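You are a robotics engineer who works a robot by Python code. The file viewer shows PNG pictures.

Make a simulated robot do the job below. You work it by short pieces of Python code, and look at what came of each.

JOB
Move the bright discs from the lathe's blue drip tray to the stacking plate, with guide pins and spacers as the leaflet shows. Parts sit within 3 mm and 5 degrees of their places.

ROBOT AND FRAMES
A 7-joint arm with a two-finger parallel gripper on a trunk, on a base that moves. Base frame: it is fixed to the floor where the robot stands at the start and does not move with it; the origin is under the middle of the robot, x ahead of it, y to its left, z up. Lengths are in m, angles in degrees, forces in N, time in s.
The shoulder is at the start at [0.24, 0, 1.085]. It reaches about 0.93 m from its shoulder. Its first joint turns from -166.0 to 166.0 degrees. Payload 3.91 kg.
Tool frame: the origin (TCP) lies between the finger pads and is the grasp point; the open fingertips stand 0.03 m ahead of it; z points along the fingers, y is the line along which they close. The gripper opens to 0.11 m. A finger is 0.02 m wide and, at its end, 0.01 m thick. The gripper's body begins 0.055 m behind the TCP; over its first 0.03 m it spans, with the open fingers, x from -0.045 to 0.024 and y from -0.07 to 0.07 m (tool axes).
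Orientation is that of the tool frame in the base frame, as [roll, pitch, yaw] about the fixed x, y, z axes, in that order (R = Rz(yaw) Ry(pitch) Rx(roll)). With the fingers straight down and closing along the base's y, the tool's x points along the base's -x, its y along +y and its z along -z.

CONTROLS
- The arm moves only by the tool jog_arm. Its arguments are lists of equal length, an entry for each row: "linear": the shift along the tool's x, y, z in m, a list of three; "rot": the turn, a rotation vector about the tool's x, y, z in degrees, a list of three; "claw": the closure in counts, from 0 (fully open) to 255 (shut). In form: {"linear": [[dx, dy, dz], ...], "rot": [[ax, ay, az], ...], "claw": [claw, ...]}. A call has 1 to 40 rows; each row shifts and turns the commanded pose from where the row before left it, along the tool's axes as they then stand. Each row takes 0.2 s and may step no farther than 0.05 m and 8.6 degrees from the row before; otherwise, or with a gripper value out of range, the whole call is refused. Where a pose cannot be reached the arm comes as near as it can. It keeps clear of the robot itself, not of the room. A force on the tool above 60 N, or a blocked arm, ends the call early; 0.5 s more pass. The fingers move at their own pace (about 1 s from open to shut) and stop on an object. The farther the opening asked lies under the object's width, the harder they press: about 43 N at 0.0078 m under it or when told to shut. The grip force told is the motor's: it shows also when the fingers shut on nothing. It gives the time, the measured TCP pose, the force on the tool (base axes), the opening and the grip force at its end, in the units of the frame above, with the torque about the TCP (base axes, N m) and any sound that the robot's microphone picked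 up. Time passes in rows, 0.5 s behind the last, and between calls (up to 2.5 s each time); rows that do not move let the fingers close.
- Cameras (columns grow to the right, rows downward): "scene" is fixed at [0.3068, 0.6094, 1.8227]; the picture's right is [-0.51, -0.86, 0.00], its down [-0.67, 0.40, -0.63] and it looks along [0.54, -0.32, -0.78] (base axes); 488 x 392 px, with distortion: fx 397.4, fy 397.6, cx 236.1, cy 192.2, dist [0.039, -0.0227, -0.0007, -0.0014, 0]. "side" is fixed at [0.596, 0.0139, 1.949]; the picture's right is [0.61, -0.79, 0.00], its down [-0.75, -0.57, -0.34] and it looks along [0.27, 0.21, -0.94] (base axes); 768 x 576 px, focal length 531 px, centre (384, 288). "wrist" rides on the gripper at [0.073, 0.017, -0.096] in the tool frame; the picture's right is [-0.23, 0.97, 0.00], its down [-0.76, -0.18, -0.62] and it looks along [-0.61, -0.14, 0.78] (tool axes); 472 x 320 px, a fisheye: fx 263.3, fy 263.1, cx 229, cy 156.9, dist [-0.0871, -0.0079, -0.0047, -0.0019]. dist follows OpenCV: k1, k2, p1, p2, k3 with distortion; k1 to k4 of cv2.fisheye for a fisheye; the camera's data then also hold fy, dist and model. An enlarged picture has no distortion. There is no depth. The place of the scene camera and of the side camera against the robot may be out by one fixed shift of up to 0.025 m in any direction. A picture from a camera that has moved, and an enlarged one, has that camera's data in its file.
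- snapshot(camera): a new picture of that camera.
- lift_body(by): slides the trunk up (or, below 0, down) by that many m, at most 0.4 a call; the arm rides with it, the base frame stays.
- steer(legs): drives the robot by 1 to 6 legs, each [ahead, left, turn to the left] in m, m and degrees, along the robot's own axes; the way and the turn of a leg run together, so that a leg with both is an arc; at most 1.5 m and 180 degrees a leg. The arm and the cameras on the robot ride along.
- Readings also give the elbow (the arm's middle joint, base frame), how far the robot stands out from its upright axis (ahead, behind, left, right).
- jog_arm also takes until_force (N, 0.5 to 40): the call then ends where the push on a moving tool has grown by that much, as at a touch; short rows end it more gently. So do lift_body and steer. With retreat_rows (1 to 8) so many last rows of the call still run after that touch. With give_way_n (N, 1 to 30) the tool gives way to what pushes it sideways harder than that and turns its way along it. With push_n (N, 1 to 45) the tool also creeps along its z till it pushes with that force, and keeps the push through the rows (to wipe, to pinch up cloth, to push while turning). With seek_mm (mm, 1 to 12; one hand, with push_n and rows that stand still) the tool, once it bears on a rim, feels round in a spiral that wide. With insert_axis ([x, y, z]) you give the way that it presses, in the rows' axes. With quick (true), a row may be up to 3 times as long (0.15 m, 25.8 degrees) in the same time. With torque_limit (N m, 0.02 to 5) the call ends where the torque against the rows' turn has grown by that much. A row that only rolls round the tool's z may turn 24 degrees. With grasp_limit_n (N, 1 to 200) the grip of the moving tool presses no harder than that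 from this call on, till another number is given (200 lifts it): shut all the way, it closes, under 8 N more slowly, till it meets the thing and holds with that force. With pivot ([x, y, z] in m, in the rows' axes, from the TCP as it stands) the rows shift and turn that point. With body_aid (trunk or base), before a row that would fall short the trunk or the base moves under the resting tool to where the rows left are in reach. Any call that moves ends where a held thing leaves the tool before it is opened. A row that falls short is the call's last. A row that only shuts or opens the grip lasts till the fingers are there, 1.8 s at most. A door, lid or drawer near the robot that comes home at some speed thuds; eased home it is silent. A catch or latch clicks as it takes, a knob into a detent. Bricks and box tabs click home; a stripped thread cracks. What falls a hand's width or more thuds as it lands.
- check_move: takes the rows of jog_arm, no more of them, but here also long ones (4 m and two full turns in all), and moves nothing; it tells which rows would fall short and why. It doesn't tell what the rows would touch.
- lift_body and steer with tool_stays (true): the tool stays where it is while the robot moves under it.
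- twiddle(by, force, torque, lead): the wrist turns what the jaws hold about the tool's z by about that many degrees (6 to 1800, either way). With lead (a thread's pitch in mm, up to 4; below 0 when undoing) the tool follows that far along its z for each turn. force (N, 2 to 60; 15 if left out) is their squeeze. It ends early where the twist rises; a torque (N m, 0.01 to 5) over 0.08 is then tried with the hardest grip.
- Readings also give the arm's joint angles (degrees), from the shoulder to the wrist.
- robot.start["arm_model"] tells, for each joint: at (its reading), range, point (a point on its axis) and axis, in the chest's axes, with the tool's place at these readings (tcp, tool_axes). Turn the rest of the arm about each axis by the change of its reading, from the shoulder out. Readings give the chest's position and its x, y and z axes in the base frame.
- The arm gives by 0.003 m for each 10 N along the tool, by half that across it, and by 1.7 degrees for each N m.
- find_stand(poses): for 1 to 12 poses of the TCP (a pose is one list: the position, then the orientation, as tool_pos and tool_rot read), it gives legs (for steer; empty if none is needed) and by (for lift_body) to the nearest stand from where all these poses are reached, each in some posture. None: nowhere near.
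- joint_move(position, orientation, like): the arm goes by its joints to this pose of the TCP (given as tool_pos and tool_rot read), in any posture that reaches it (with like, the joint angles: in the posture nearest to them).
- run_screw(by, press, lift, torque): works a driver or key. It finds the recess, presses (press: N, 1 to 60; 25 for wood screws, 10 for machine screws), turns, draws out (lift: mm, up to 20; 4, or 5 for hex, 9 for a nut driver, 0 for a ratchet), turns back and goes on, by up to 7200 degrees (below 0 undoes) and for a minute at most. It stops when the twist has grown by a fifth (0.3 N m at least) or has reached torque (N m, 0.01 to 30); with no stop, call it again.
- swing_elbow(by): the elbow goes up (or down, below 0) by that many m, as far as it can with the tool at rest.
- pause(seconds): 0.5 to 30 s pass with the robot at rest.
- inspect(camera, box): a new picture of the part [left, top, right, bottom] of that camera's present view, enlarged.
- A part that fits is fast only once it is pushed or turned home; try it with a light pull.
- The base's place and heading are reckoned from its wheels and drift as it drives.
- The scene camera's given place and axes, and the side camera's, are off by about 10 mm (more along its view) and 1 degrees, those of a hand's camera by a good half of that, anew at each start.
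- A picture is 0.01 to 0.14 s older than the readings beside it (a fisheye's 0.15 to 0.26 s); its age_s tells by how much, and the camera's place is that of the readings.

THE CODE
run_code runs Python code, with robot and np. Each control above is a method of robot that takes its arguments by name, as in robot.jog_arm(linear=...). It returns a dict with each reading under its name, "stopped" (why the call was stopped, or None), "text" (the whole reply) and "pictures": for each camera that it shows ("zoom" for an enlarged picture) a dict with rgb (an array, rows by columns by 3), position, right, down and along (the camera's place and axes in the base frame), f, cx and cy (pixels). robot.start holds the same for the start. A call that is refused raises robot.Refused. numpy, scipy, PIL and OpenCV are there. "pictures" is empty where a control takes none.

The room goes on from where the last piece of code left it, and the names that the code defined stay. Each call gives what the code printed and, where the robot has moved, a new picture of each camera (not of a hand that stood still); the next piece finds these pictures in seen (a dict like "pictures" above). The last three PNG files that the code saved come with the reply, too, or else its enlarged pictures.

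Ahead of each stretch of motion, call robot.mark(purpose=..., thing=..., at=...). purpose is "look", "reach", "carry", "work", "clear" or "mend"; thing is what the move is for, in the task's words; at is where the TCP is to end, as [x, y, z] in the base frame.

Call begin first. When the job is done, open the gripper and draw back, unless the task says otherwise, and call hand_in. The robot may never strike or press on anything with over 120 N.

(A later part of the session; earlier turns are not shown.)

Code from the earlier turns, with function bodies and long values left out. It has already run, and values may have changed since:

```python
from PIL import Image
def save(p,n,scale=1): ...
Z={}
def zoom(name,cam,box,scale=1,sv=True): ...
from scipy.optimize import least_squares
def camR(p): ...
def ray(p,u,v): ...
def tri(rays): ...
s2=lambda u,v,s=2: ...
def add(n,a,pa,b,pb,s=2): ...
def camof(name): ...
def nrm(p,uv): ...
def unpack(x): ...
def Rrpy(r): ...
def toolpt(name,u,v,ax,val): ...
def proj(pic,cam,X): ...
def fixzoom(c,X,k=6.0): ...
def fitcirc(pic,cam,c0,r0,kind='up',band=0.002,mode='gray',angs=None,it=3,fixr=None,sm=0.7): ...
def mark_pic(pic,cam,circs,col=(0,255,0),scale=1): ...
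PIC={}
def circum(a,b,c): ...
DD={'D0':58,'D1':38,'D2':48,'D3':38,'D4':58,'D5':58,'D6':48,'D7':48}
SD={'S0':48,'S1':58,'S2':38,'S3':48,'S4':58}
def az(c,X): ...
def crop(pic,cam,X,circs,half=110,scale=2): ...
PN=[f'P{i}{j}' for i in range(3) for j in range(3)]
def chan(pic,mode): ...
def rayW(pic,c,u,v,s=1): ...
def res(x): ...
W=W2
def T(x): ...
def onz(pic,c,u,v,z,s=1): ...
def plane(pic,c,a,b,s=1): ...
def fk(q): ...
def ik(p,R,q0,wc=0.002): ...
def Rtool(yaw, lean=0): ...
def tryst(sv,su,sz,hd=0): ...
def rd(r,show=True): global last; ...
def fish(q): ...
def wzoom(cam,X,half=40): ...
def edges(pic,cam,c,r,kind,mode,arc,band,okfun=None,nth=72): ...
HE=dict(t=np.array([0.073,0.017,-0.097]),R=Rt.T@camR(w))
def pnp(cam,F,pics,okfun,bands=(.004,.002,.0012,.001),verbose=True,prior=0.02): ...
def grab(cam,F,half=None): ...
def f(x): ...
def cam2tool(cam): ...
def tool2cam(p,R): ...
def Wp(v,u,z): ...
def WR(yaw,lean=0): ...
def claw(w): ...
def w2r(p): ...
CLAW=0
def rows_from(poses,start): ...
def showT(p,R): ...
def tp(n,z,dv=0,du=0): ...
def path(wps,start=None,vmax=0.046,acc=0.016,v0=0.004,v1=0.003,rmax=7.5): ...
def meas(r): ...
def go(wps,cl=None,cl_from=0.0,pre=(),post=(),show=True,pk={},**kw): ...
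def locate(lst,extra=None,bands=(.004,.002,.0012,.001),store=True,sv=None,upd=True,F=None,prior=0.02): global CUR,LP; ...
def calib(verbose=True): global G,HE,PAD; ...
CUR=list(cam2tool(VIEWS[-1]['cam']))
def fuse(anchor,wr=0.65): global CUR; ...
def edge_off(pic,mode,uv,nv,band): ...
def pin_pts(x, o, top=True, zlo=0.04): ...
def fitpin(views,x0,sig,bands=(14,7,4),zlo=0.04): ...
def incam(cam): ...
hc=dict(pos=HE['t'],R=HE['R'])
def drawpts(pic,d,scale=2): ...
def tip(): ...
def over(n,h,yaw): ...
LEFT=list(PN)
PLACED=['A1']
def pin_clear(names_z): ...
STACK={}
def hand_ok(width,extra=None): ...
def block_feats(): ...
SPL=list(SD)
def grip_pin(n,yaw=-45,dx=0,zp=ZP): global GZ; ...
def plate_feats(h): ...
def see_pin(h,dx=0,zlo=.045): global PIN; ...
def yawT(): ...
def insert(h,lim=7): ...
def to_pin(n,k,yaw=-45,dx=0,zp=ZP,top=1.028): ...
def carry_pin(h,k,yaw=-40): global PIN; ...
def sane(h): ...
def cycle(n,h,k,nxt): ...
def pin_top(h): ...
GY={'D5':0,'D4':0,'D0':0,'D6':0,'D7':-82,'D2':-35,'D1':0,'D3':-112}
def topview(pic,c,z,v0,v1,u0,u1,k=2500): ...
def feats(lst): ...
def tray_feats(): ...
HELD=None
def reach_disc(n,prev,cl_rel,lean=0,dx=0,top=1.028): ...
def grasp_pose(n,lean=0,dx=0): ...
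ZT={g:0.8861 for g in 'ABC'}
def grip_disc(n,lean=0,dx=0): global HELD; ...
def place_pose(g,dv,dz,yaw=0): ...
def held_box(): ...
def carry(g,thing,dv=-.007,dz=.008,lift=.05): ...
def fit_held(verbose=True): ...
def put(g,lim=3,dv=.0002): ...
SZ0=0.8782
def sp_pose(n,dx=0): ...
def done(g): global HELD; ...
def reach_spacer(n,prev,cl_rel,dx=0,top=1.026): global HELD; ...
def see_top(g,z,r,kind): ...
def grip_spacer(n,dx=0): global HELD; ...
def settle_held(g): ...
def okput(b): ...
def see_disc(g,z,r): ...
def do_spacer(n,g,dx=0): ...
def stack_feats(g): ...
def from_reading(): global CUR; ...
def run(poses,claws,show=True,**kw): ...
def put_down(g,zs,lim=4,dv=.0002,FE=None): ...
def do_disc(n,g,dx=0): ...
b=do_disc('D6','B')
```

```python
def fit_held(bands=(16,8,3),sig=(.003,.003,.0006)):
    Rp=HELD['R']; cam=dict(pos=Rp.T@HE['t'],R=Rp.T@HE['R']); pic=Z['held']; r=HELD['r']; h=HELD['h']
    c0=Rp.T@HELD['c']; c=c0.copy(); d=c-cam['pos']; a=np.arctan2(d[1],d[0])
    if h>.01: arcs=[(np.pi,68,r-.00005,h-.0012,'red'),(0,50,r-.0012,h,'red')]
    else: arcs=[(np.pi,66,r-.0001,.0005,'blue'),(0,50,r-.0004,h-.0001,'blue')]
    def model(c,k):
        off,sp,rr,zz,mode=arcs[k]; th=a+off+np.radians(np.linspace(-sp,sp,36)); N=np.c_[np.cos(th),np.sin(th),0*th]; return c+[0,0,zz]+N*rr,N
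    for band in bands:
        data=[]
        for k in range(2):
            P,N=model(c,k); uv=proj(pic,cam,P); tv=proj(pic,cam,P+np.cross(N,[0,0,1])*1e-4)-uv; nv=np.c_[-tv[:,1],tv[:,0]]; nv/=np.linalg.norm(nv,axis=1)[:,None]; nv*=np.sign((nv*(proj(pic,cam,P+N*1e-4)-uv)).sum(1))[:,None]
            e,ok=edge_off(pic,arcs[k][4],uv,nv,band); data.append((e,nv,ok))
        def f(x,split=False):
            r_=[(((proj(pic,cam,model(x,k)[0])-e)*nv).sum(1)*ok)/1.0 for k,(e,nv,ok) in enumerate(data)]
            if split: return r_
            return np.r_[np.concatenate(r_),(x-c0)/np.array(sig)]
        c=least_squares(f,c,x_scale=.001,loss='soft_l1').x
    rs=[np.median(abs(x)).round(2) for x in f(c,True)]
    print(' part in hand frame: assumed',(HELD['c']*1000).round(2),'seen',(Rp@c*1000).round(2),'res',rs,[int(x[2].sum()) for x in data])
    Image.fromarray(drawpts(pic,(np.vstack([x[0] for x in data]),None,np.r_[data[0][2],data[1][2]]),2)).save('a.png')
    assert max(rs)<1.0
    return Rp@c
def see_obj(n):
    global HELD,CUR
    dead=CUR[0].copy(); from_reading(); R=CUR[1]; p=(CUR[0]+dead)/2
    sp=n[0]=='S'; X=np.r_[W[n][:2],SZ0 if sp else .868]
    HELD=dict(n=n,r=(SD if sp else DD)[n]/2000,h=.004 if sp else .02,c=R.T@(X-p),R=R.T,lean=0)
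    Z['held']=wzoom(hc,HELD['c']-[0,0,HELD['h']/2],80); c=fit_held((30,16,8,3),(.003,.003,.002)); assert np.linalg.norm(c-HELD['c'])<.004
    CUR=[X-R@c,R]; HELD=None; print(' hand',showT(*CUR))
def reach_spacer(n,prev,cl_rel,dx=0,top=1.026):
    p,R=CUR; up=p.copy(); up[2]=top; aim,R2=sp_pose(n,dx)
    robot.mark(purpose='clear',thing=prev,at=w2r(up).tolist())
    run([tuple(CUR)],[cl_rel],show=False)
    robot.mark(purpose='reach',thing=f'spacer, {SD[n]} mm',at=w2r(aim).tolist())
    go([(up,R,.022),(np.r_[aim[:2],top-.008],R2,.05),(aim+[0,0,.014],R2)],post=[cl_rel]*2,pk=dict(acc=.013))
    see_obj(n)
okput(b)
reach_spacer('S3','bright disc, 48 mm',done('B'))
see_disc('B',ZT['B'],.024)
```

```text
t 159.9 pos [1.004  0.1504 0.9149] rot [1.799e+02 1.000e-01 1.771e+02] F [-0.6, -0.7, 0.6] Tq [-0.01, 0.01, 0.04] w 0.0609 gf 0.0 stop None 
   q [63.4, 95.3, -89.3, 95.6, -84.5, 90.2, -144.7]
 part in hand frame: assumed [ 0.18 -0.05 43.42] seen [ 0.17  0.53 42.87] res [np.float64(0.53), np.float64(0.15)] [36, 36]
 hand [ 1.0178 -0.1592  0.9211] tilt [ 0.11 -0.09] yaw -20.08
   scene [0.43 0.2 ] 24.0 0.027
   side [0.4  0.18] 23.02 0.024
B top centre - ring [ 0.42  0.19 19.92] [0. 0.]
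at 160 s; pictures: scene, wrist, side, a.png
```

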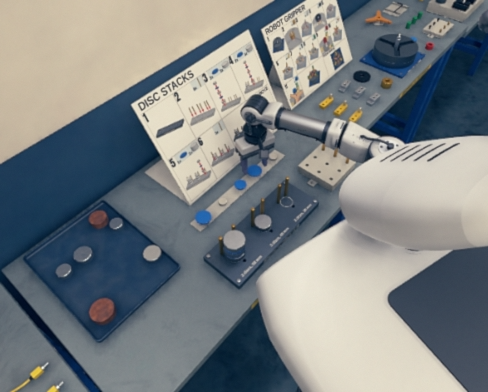

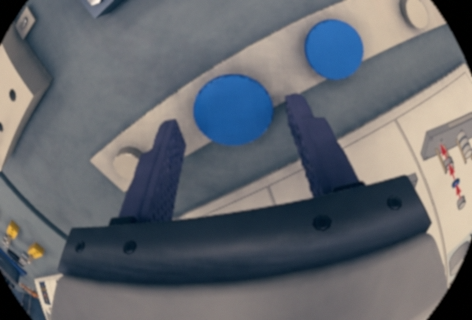

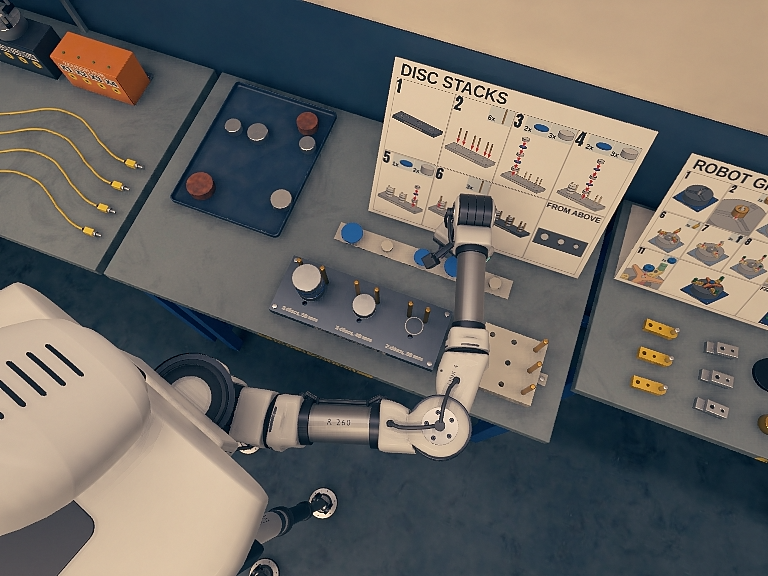

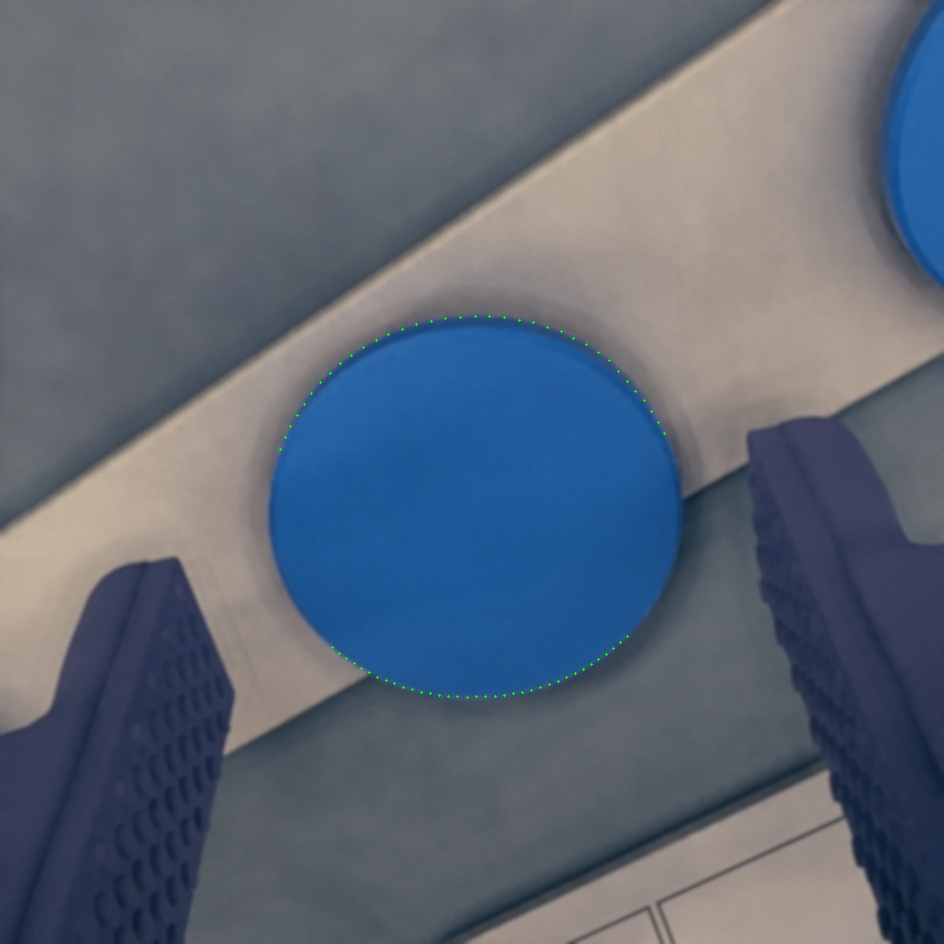

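```python
def do_spacer(n,g,dx=0):
    grip_spacer(n,dx)
    Z['held']=wzoom(hc,HELD['c'],85); c=fit_held(); assert .026<c[2]<.0315
    HELD['c']=c
    carry(g,f'spacer, {SD[n]} mm',lift=.035); settle_held(g)
    return put(g,lim=2.5,dv=.0003)
b=do_spacer('S3','B')
```

```text
t 161.7 pos [1.0022 0.1506 0.9037] rot [179.8   0.  177.1] F [-0.4, 0.2, 0.2] Tq [0.01, -0.04, 0.04] w 0.0464 gf 17.3 stop None 
   q [63.5, 94.5, -90.2, 96.0, -85.4, 89.3, -144.5]
 part in hand frame: assumed [ 0.  0. 30.] seen [-0.72  0.05 30.4 ] res [np.float64(0.37), np.float64(0.17)] [34, 36]
t 165.4 pos [0.8008 0.2432 0.9408] rot [ 180.     0.  -162.7] F [0.6, 0.1, -0.6] Tq [-0.01, 0.03, 0.0] w 0.0464 gf 17.0 stop None 
   q [78.5, 96.9, -80.6, 138.0, -78.4, 91.0, -136.9]
A3:57/0.09 B3:56/0.02 C0:72/0.03 C3:66/0.04
 seen [ 0.8529 -0.0104  0.9464] tilt [-0.07  0.22] yaw 0.11 | moved by mm [-0.87  0.15  1.88]
 fused [ 0.8528 -0.0105  0.9464] tilt [-0.02  0.08] yaw 0.12 | reading [ 0.8514 -0.01    0.947 ] tilt [0.01 0.01] yaw 0.12
 part in hand frame: assumed [-0.72  0.05 30.4 ] seen [-6.10e-01  2.00e-02  3.02e+01] res [np.float64(0.28), np.float64(0.18)] [36, 36]
 bottom centre - place [-8.12  0.07 10.07]
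t 167.3 pos [0.8103 0.2469 0.9313] rot [ 179.9    0.  -162.7] F [-0.6, 0.3, 0.6] Tq [0.02, 0.05, 0.02] w 0.0464 gf 17.3 stop stopped in row 7: the force on the tool changed by as much as was asked; the commanded pose now lies on the row's line, as far along as the tool got 
   q [77.2, 96.4, -82.3, 137.0, -80.0, 90.4, -136.7]
  ended early/off; short of aim by [-0.0018 -0.0008 -0.0056]
   t: 167.3
A3:58/0.08 B3:56/0.01 C0:72/0.03 C3:66/0.04
 seen [ 0.8615 -0.0104  0.9371] tilt [-0.01  0.17] yaw 0.13 | moved by mm [-1.42 -0.63  0.29]
 fused [ 0.8615 -0.0104  0.9371] tilt [0.07 0.06] yaw 0.12 | reading [ 0.8616 -0.0093  0.9375] tilt [0.11 0.01] yaw 0.12
 part in hand frame: assumed [-6.10e-01  2.00e-02  3.02e+01] seen [-1.010e+00 -3.000e-02  3.073e+01] res [np.float64(0.28), np.float64(0.18)] [36, 36]
 bottom centre - place [0.98 0.13 0.31]
at 167 s; pictures: scene, wrist, side, a.png
```

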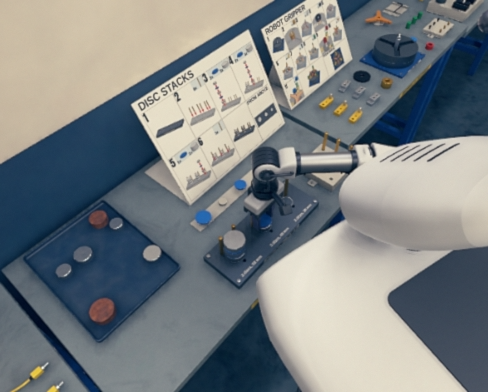

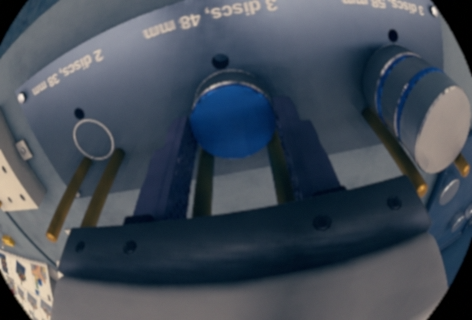

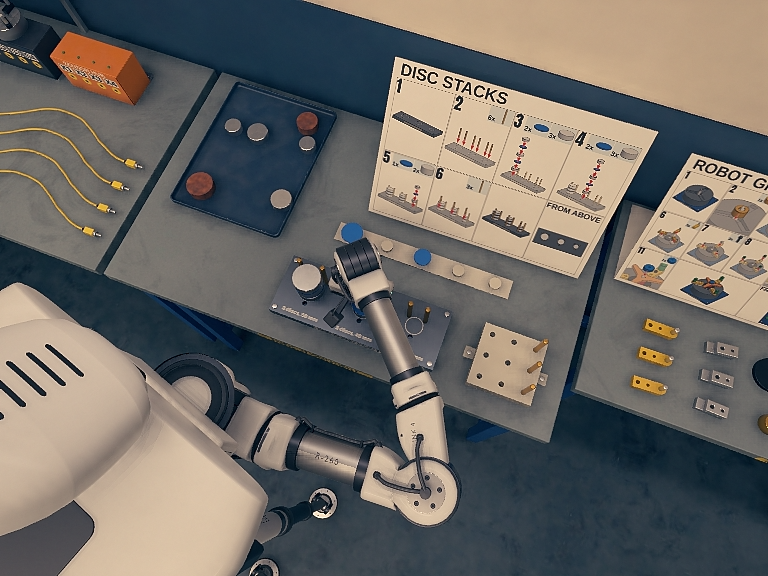

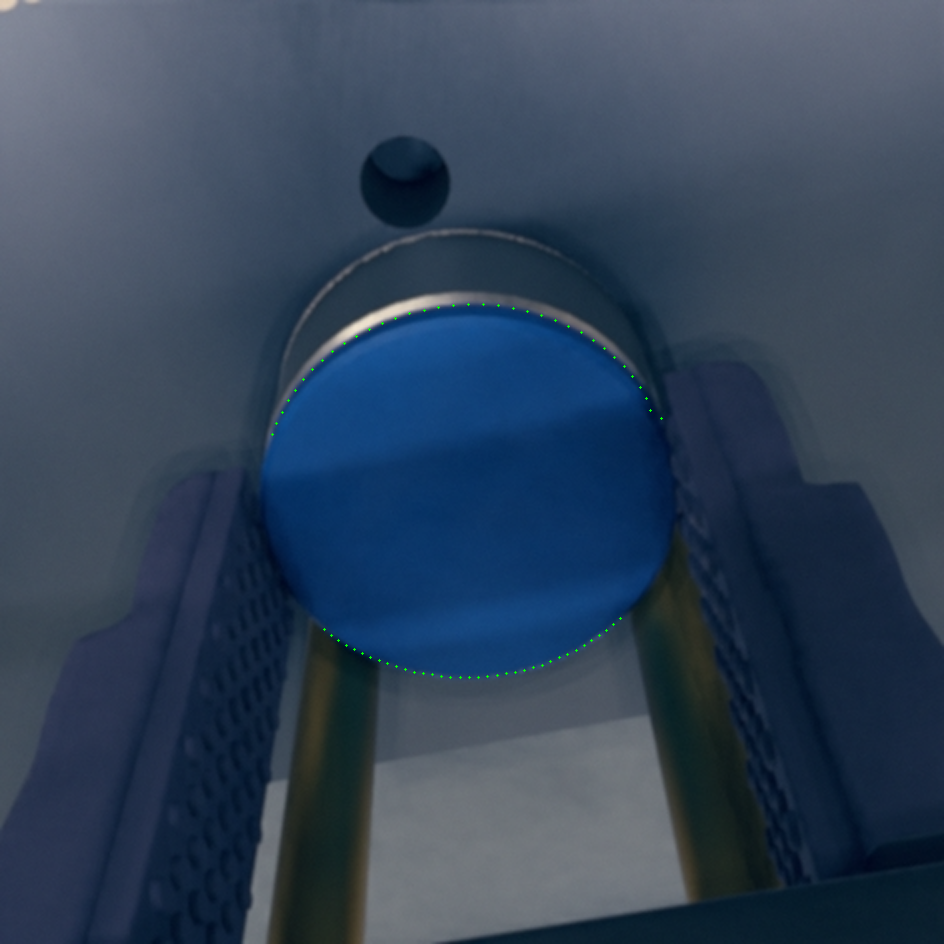

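```python
def reach_disc(n,prev,cl_rel,lean=0,dx=0,top=1.028):
    p,R=CUR; up=p.copy(); up[2]=top; R2=WR(GY[n],lean); d=DD[n]/1000
    robot.mark(purpose='clear',thing=prev,at=w2r(up).tolist())
    run([tuple(CUR)],[cl_rel],show=False)
    aim=grasp_pose(n,lean,dx)[0]; hov=aim+[0,0,.026]
    robot.mark(purpose='reach',thing=f'bright disc, {DD[n]} mm',at=w2r(aim).tolist())
    go([(up,R,.022),(np.r_[aim[:2],.995],R2,.07),(hov,R2)],cl=claw(d+.014),cl_from=1.05,post=[claw(d+.014)]*2,pk=dict(acc=.013))
    see_obj(n)
okput(b); cl=done('B'); ZT['B']+=.0007
reach_disc('D7','spacer, 48 mm',cl)
see_top('B',ZT['B']-.0003,.024,'spacer')
```

```text
t 172.5 pos [0.8961 0.5521 0.9272] rot [179.9   0.  114.9] F [-0.2, -0.4, -0.6] Tq [-0.02, 0.02, -0.01] w 0.0624 gf 0.1 stop None 
   q [20.9, 105.9, -94.4, 106.6, -76.0, 81.3, -30.7]
 part in hand frame: assumed [ 0.25 -0.64 64.22] seen [ 0.86 -0.94 63.38] res [np.float64(0.12), np.float64(0.41)] [32, 36]
 hand [1.0335 0.2566 0.9314] tilt [0.1  0.01] yaw -82.28
   scene [0.28 0.36 0.  ] 0.061
   side [0.17 0.64 0.  ] 0.484
B spacer edge centre - ring [ 0.08  0.59 24.75] [0. 0.]
at 173 s; pictures: scene, wrist, side, a.png
```

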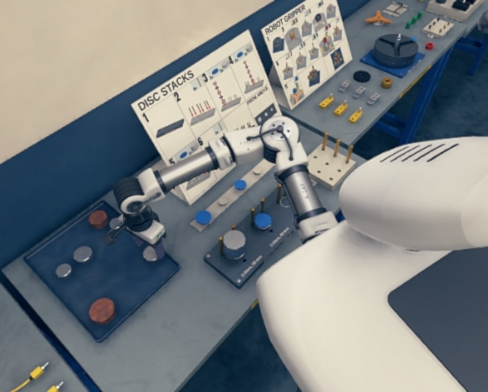

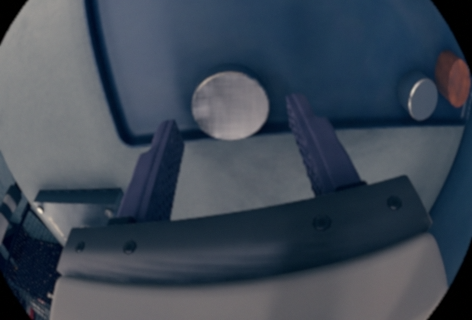

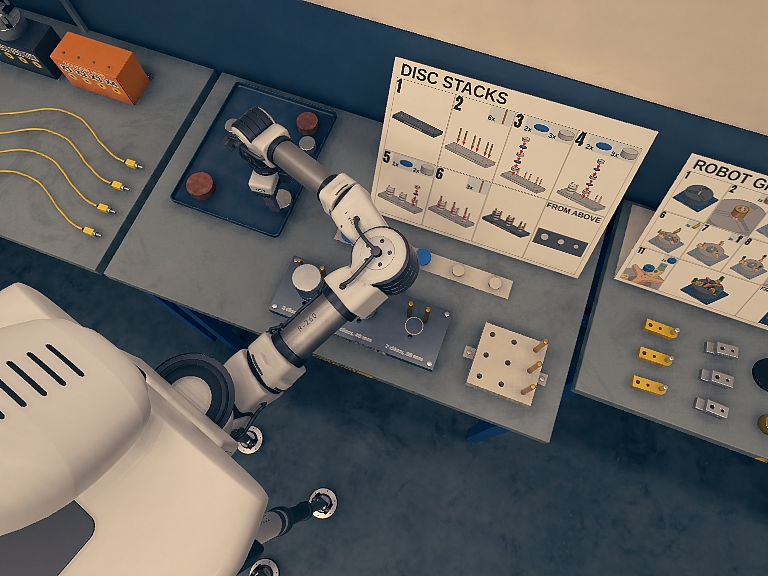

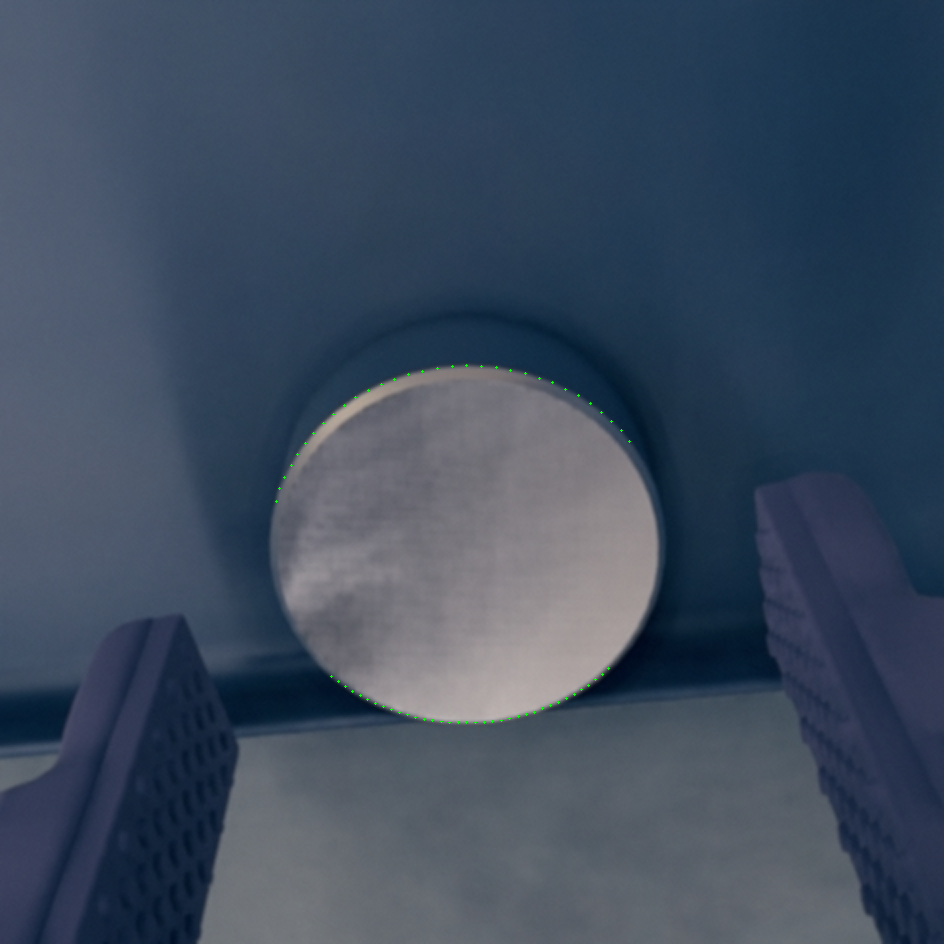

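```python
b=do_disc('D7','B')
```

```text
t 174.2 pos [0.8944 0.5532 0.8994] rot [ 1.800e+02 -1.000e-01  1.153e+02] F [0.3, 0.5, 0.4] Tq [-0.02, 0.01, 0.0] w 0.0471 gf 43.4 stop None 
   q [20.5, 104.0, -97.0, 107.2, -78.6, 79.3, -30.4]
t 179.1 pos [0.8032 0.2445 0.95  ] rot [-179.9    0.3 -162.7] F [-0.6, 0.0, -3.7] Tq [0.02, 0.0, 0.03] w 0.0471 gf 43.0 stop None 
   q [78.2, 96.3, -78.9, 137.6, -77.7, 92.5, -136.7]
A3:57/0.05 B3:56/0.02 C0:72/0.03 C3:66/0.03
 seen [ 0.8548 -0.0109  0.9564] tilt [-0.05  0.08] yaw 0.03 | moved by mm [ 0.27 -0.42  0.62]
 fused [ 0.8546 -0.0109  0.9564] tilt [-0.07 -0.16] yaw 0.09 | reading [ 0.8541 -0.0095  0.9562] tilt [-0.09 -0.29] yaw 0.12
 part in hand frame: assumed [ 0.  0. 37.] seen [-0.34  0.09 37.07] res [np.float64(0.15), np.float64(0.36)] [32, 36]
 bottom centre - place [-6.48 -0.36  8.52]
t 181.0 pos [0.8107 0.2461 0.9439] rot [ 180.     0.2 -162.8] F [-0.1, -0.2, -3.0] Tq [-0.02, 0.04, 0.01] w 0.0471 gf 43.3 stop stopped in row 7: the force on the tool changed by as much as was asked; the commanded pose now lies on the row's line, as far along as the tool got 
   q [77.0, 96.0, -80.3, 136.7, -78.9, 92.0, -136.6]
  ended early/off; short of aim by [-0.0008  0.001  -0.0074]
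   t: 181.0
A3:57/0.05 B3:56/0.01 C0:72/0.03 C3:66/0.03
 seen [ 0.8618 -0.0104  0.9488] tilt [-0.02  0.11] yaw 0.05 | moved by mm [-0.36  1.19 -1.46]
 fused [ 0.8617 -0.0104  0.9488] tilt [ 0.   -0.09] yaw 0.03 | reading [ 0.8617 -0.0102  0.9501] tilt [ 0.01 -0.19] yaw 0.02
 part in hand frame: assumed [-0.34  0.09 37.07] seen [-0.37  0.11 37.15] res [np.float64(0.16), np.float64(0.25)] [32, 36]
 bottom centre - place [0.65 0.19 0.89]
at 181 s; pictures: scene, wrist, side, a.png
```

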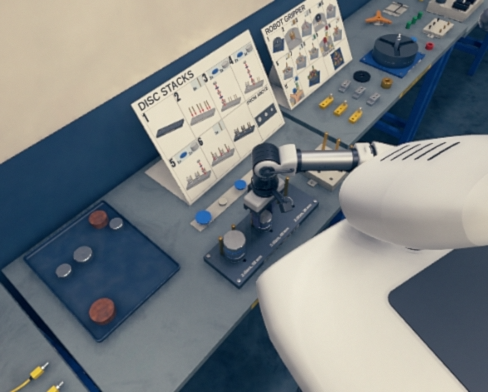

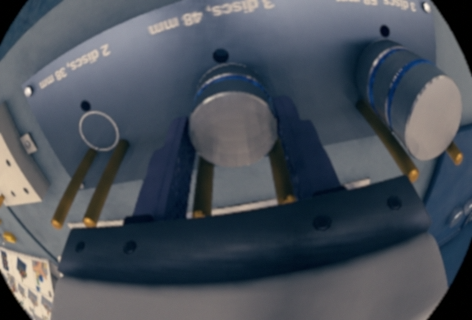

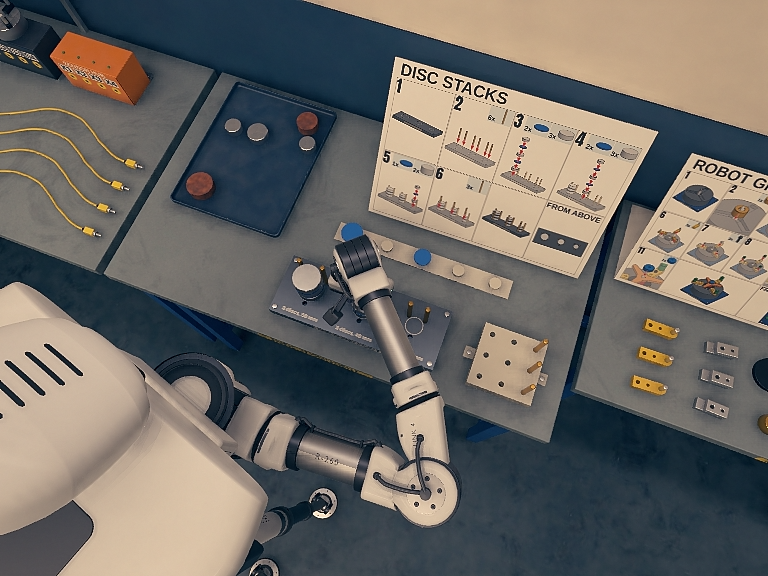

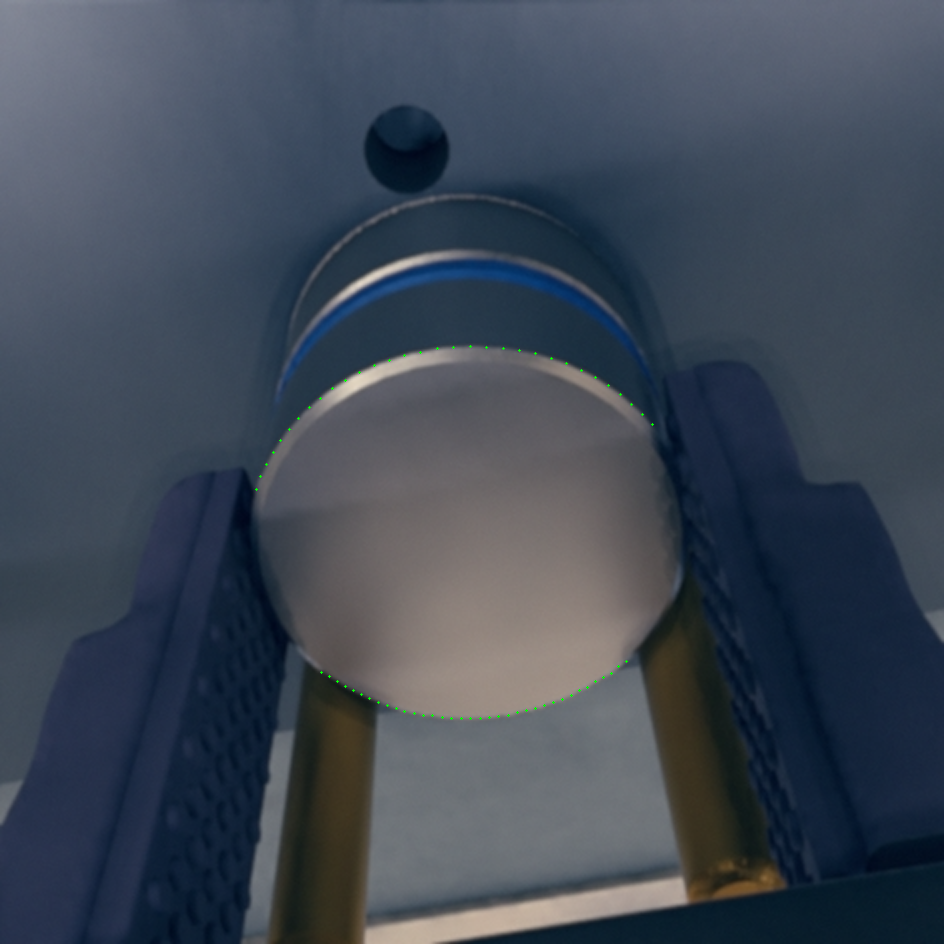

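```python
okput(b)
reach_spacer('S0','bright disc, 48 mm',done('B'))
see_disc('B',ZT['B'],.024)
b=do_spacer('S0','B')
```

```text
t 185.0 pos [0.9297 0.3772 0.917 ] rot [ 1.799e+02 -1.000e-01 -1.628e+02] F [-0.3, -0.7, -0.1] Tq [0.0, -0.01, -0.04] w 0.0608 gf 0.2 stop None 
   q [46.4, 98.1, -89.5, 114.0, -82.3, 87.2, -129.5]
 part in hand frame: assumed [ 0.17 -0.78 44.5 ] seen [-8.100e-01 -3.000e-02  4.411e+01] res [np.float64(0.37), np.float64(0.19)] [36, 36]
 hand [1.0129 0.0785 0.9223] tilt [0.11 0.11] yaw 0.02
   scene [ 0.93 -0.08] 24.0 0.026
   side [ 0.67 -0.54] 23.61 0.133
B top centre - ring [ 1.   -0.41 44.06] [0.0002 0.0002]
t 186.8 pos [0.9308 0.3758 0.9025] rot [ 1.799e+02 -1.000e-01 -1.628e+02] F [0.4, -0.3, -0.3] Tq [-0.01, -0.01, 0.01] w 0.047 gf 17.4 stop None 
   q [46.2, 97.1, -91.1, 113.9, -83.8, 86.2, -129.6]
 part in hand frame: assumed [ 0.  0. 30.] seen [ 0.88  0.07 28.93] res [np.float64(0.46), np.float64(0.16)] [36, 36]
t 190.1 pos [0.8051 0.246  0.9623] rot [ 179.9    0.  -162.8] F [0.7, 0.5, 0.0] Tq [0.01, 0.03, -0.01] w 0.047 gf 17.9 stop None 
   q [77.7, 97.0, -76.9, 136.6, -75.5, 93.9, -136.8]
A3:57/0.04 B3:56/0.01 C0:72/0.03 C3:66/0.04
 seen [ 0.856  -0.0107  0.968 ] tilt [0.01 0.45] yaw -0.03 | moved by mm [ 0.68 -0.16  0.31]
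 fused [ 0.8559 -0.0108  0.968 ] tilt [0.08 0.16] yaw 0.00 | reading [ 0.8563 -0.0086  0.9685] tilt [0.11 0.01] yaw 0.02
 part in hand frame: assumed [ 0.88  0.07 28.93] seen [ 1.02  0.03 28.79] res [np.float64(0.38), np.float64(0.29)] [36, 36]
 bottom centre - place [-6.73 -0.2   8.43]
t 191.8 pos [0.8121 0.2465 0.9562] rot [ 1.799e+02 -1.000e-01 -1.628e+02] F [-0.3, 0.0, 0.2] Tq [0.0, -0.01, -0.02] w 0.047 gf 16.6 stop stopped in row 6: the force on the tool changed by as much as was asked; the commanded pose now lies on the row's line, as far along as the tool got 
   q [76.5, 96.7, -78.2, 135.6, -76.7, 93.4, -136.7]
  ended early/off; short of aim by [ 0.0001  0.0018 -0.0073]
   t: 191.8
A3:57/0.04 B3:56/0.04 C0:72/0.03 C3:67/0.04
 seen [ 0.8639 -0.0104  0.9619] tilt [-0.03  0.44] yaw -0.01 | moved by mm [ 1.18  2.02 -0.05]
 fused [ 0.8638 -0.0104  0.9619] tilt [0.06 0.22] yaw 0.01 | reading [ 0.8632 -0.0102  0.9624] tilt [0.11 0.11] yaw 0.02
 part in hand frame: assumed [ 1.02  0.03 28.79] seen [8.400e-01 2.000e-02 2.913e+01] res [np.float64(0.41), np.float64(0.21)] [36, 36]
 bottom centre - place [1.32 0.17 1.95]
at 192 s; pictures: scene, wrist, side, a.png
```

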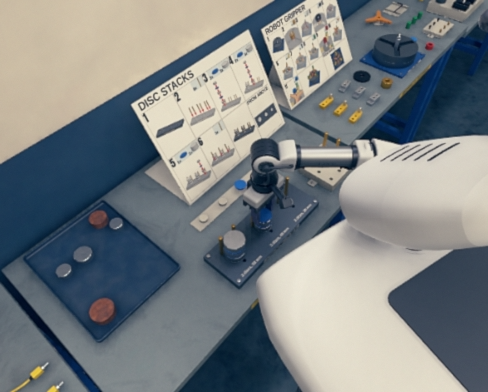

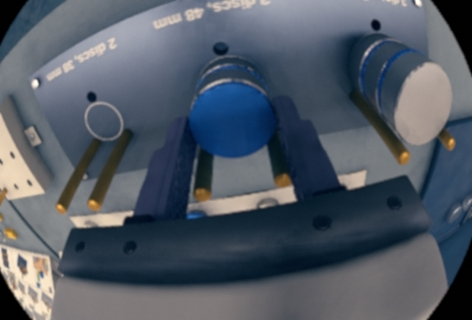

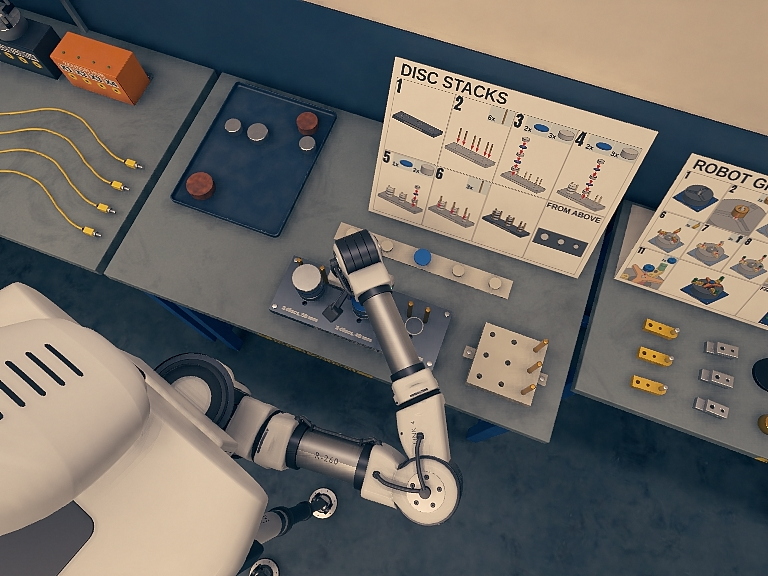

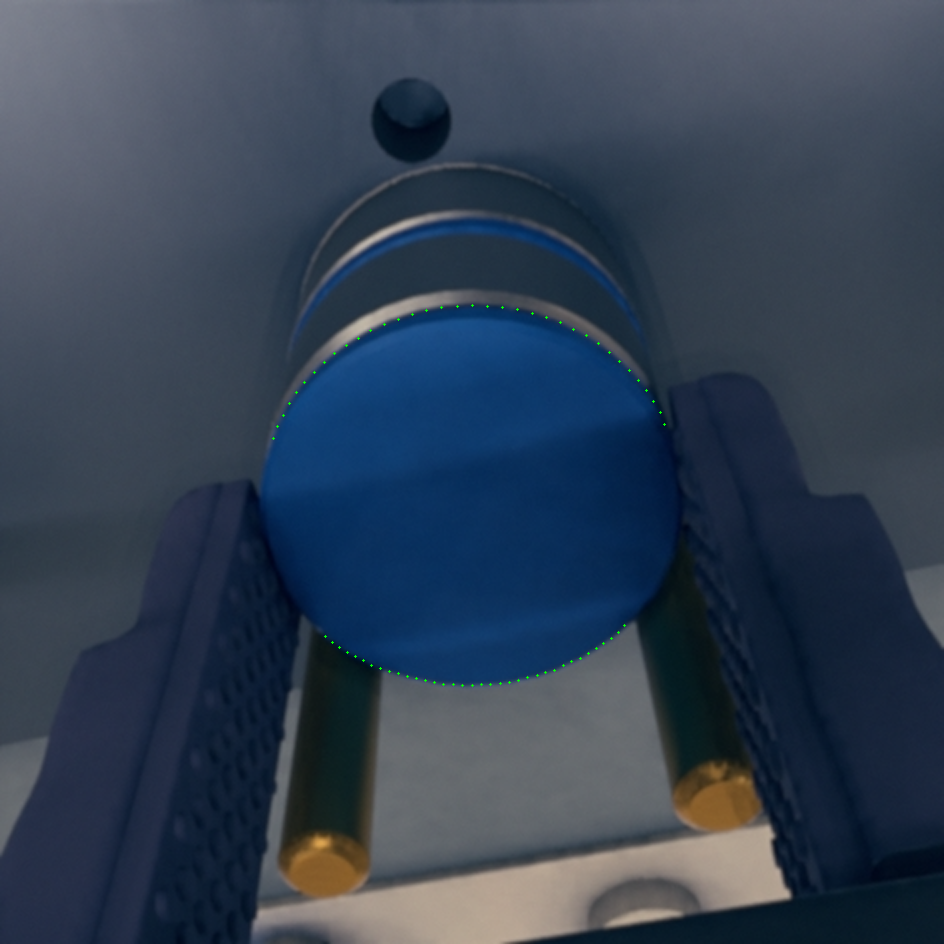

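```python
cl=done('B'); ZT['B']+=.0007
reach_disc('D2','spacer, 48 mm',cl)
see_top('B',ZT['B']-.0003,.024,'spacer'); save(PIC['top','side'],'b.png')
```

```text
t 196.9 pos [0.9944 0.7145 0.9263] rot [179.8   0.4 161.9] F [-0.4, 0.0, -0.3] Tq [-0.02, 0.02, -0.03] w 0.0618 gf 0.0 stop None 
   q [-10.6, 99.9, -99.3, 59.1, -77.0, 87.1, -93.2]
 part in hand frame: assumed [ 0.77 -0.53 63.78] seen [ 1.54 -1.11 63.04] res [np.float64(0.17), np.float64(0.17)] [36, 36]
 hand [1.1761 0.383  0.9311] tilt [ 0.21 -0.39] yaw -35.28
   scene [0.91 0.18 0.  ] 0.082
   side [0.95 0.07 0.  ] 0.038
B spacer edge centre - ring [ 0.98  0.09 48.89] [0. 0.]
at 197 s; pictures: scene, wrist, side, a.png, b.png
```

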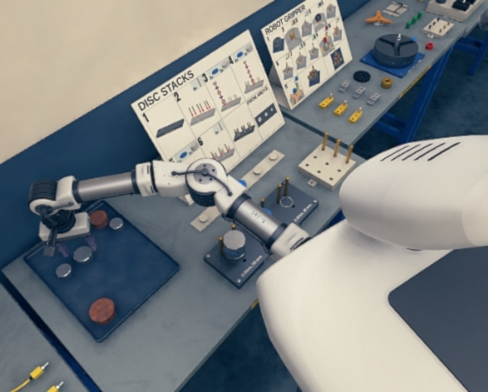

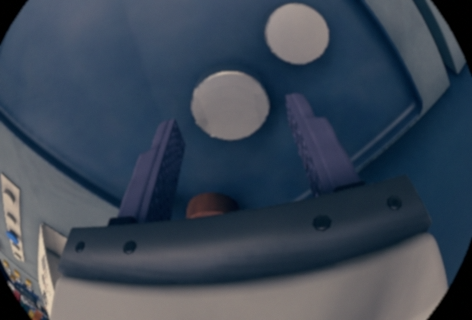

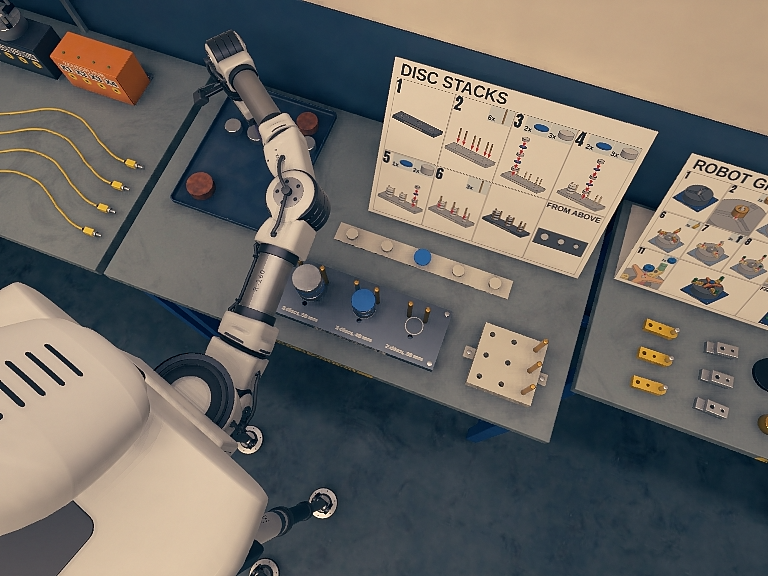

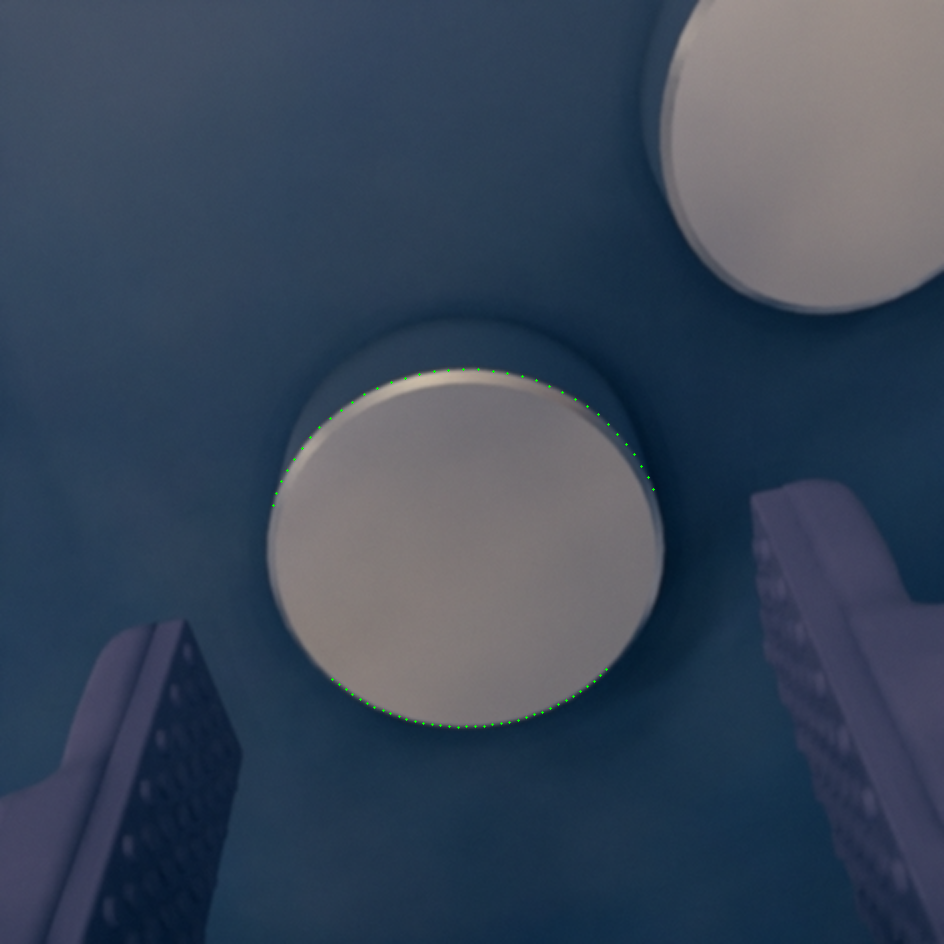

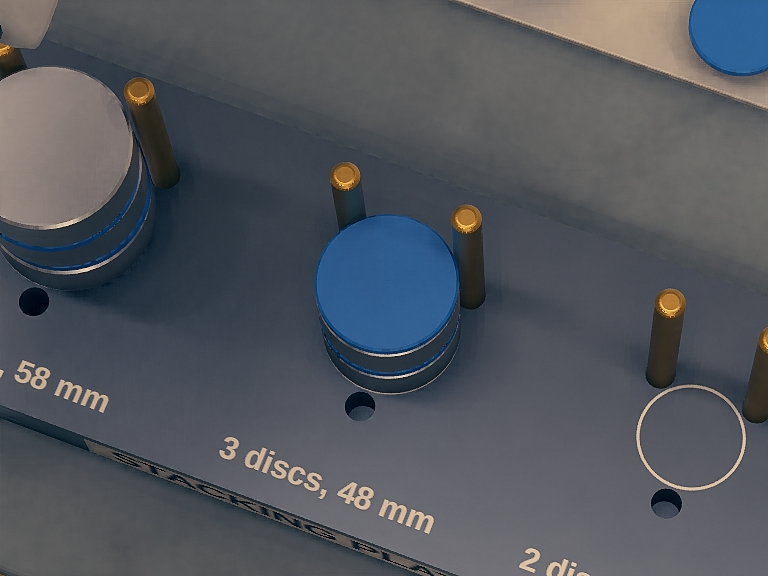

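```python
def do_disc(n,g,dx=0,dv=0):
    grip_disc(n,dx=dx); carry(g,f'bright disc, {DD[n]} mm'); settle_held(g)
    return put(g,lim=3.5,dv=dv)
b=do_disc('D2','B',dv=.0001)
```

```text
t 198.6 pos [0.9914 0.7131 0.8996] rot [-179.8   -0.3  162.3] F [-2.4, 1.0, -0.4] Tq [0.03, -0.01, 0.04] w 0.0468 gf 43.2 stop None 
   q [-10.5, 97.8, -100.2, 59.4, -77.7, 85.6, -93.4]
t 203.3 pos [0.8044 0.2436 0.9776] rot [-1.798e+02 -1.000e-01 -1.625e+02] F [-0.3, 0.3, -2.8] Tq [0.01, 0.03, -0.01] w 0.0468 gf 43.1 stop None 
   q [77.6, 96.9, -74.2, 136.1, -73.9, 96.0, -136.9]
A3:57/0.05 B3:56/0.01 C0:72/0.03 C3:66/0.04
 seen [ 0.8551 -0.012   0.983 ] tilt [-0.3   0.33] yaw 0.23 | moved by mm [ 0.62 -1.48  2.49]
 fused [ 0.855  -0.0121  0.983 ] tilt [-0.23  0.18] yaw 0.29 | reading [ 0.8549 -0.0107  0.9838] tilt [-0.19  0.11] yaw 0.32
 part in hand frame: assumed [ 0.  0. 37.] seen [-0.92  0.09 35.75] res [np.float64(0.13), np.float64(0.25)] [32, 36]
 bottom centre - place [-5.69 -1.6  11.72]
t 205.1 pos [0.8093 0.2464 0.9673] rot [ 179.9    0.2 -163.1] F [0.3, -0.4, -2.2] Tq [-0.03, 0.0, 0.01] w 0.0468 gf 42.8 stop stopped in row 7: the force on the tool changed by as much as was asked; the commanded pose now lies on the row's line, as far along as the tool got 
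   q [76.8, 96.3, -75.9, 135.9, -75.6, 95.0, -136.1]
  ended early/off; short of aim by [ 0.0002  0.0002 -0.0064]
   t: 205.1
A3:57/0.04 B3:56/0.03 C0:72/0.03 C3:66/0.03
 seen [ 0.8609 -0.01    0.9727] tilt [0.   0.05] yaw -0.31 | moved by mm [0.43 0.85 0.01]
 fused [ 0.8608 -0.01    0.9727] tilt [ 0.07 -0.11] yaw -0.29 | reading [ 0.8605 -0.0095  0.9735] tilt [ 0.11 -0.19] yaw -0.28
 part in hand frame: assumed [-0.92  0.09 35.75] seen [-0.92  0.11 35.85] res [np.float64(0.1), np.float64(0.22)] [32, 35]
 bottom centre - place [0.33 0.64 1.34]
at 205 s; pictures: scene, wrist, side, a.png
```

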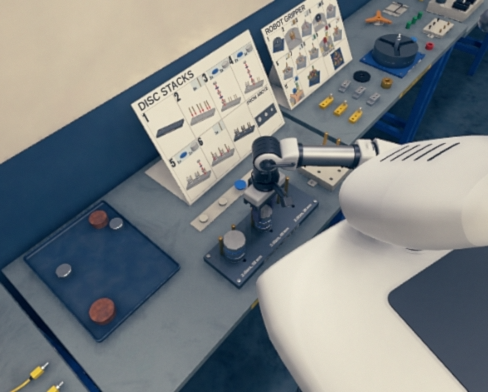

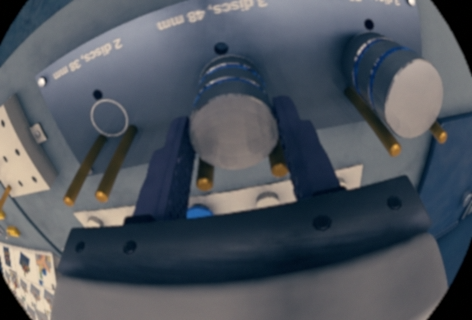

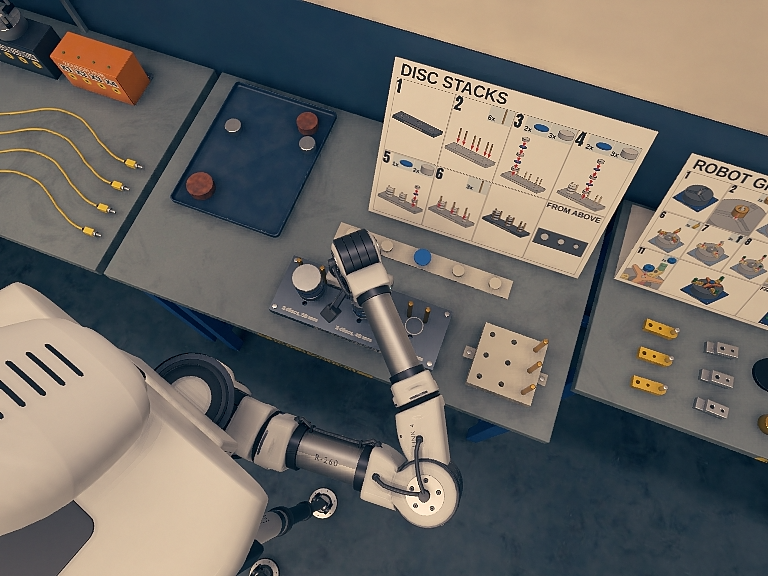

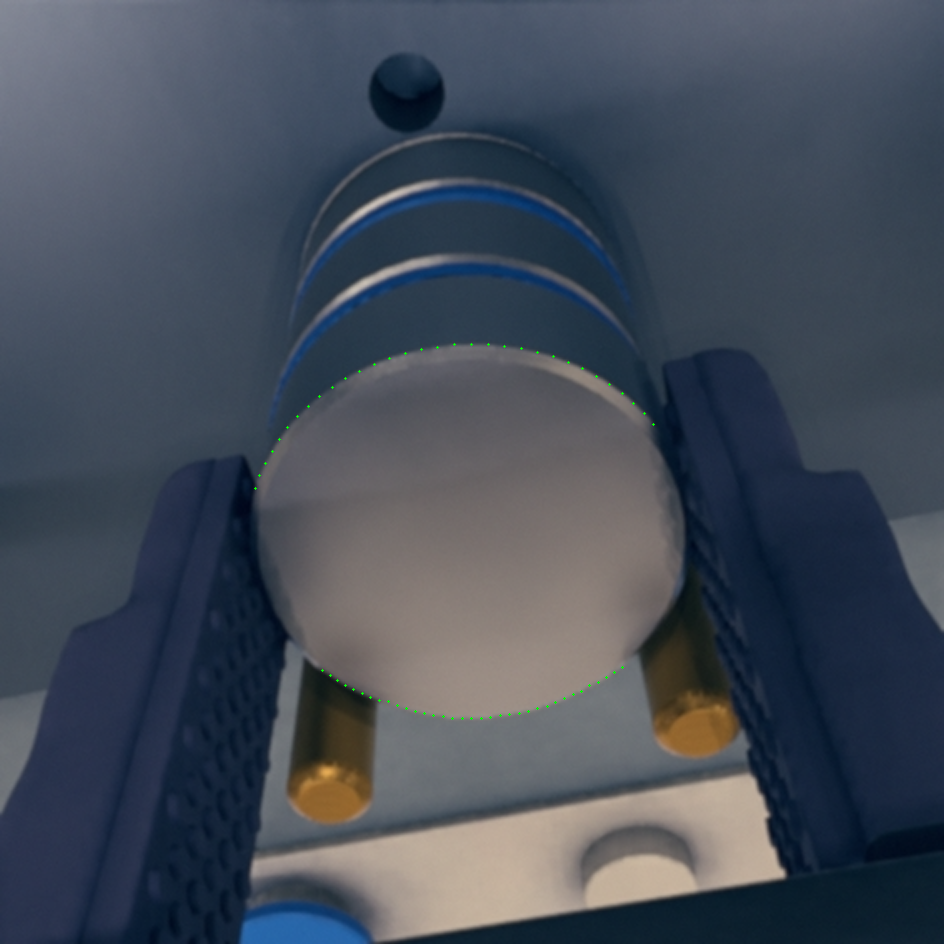

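```python
okput(b)
def stack_feats(g):
    L=[a+i for a in 'ABC' for i in '03' if not(i=='0' and a in STACK) and a+i not in PLACED]
    return L+SPL+(['H'+n[1:] for n in PN if n not in LEFT] if g=='C' else [])
reach_disc('D1','bright disc, 48 mm',done('B'),dx=-.003)
see_disc('B',ZT['B'],.024)
```

```text
t 210.2 pos [0.9654 0.7728 0.927 ] rot [-180.    -0.2 -162.7] F [0.3, 0.7, -0.1] Tq [-0.01, 0.01, 0.0] w 0.0526 gf 0.1 stop None 
   q [-20.0, 97.5, -96.4, 50.1, -80.0, 90.0, -127.4]
 part in hand frame: assumed [-4.56 -1.21 65.38] seen [-4.59 -1.44 64.56] res [np.float64(0.11), np.float64(0.14)] [36, 36]
 hand [1.1664 0.4464 0.9326] tilt [0.01 0.21] yaw 0.12
   scene [0.87 0.39] 24.0 0.027
   side [0.77 0.65] 23.01 0.033
B top centre - ring [ 0.69  0.6  69.69] [0. 0.]
at 210 s; pictures: scene, wrist, side, a.png
```

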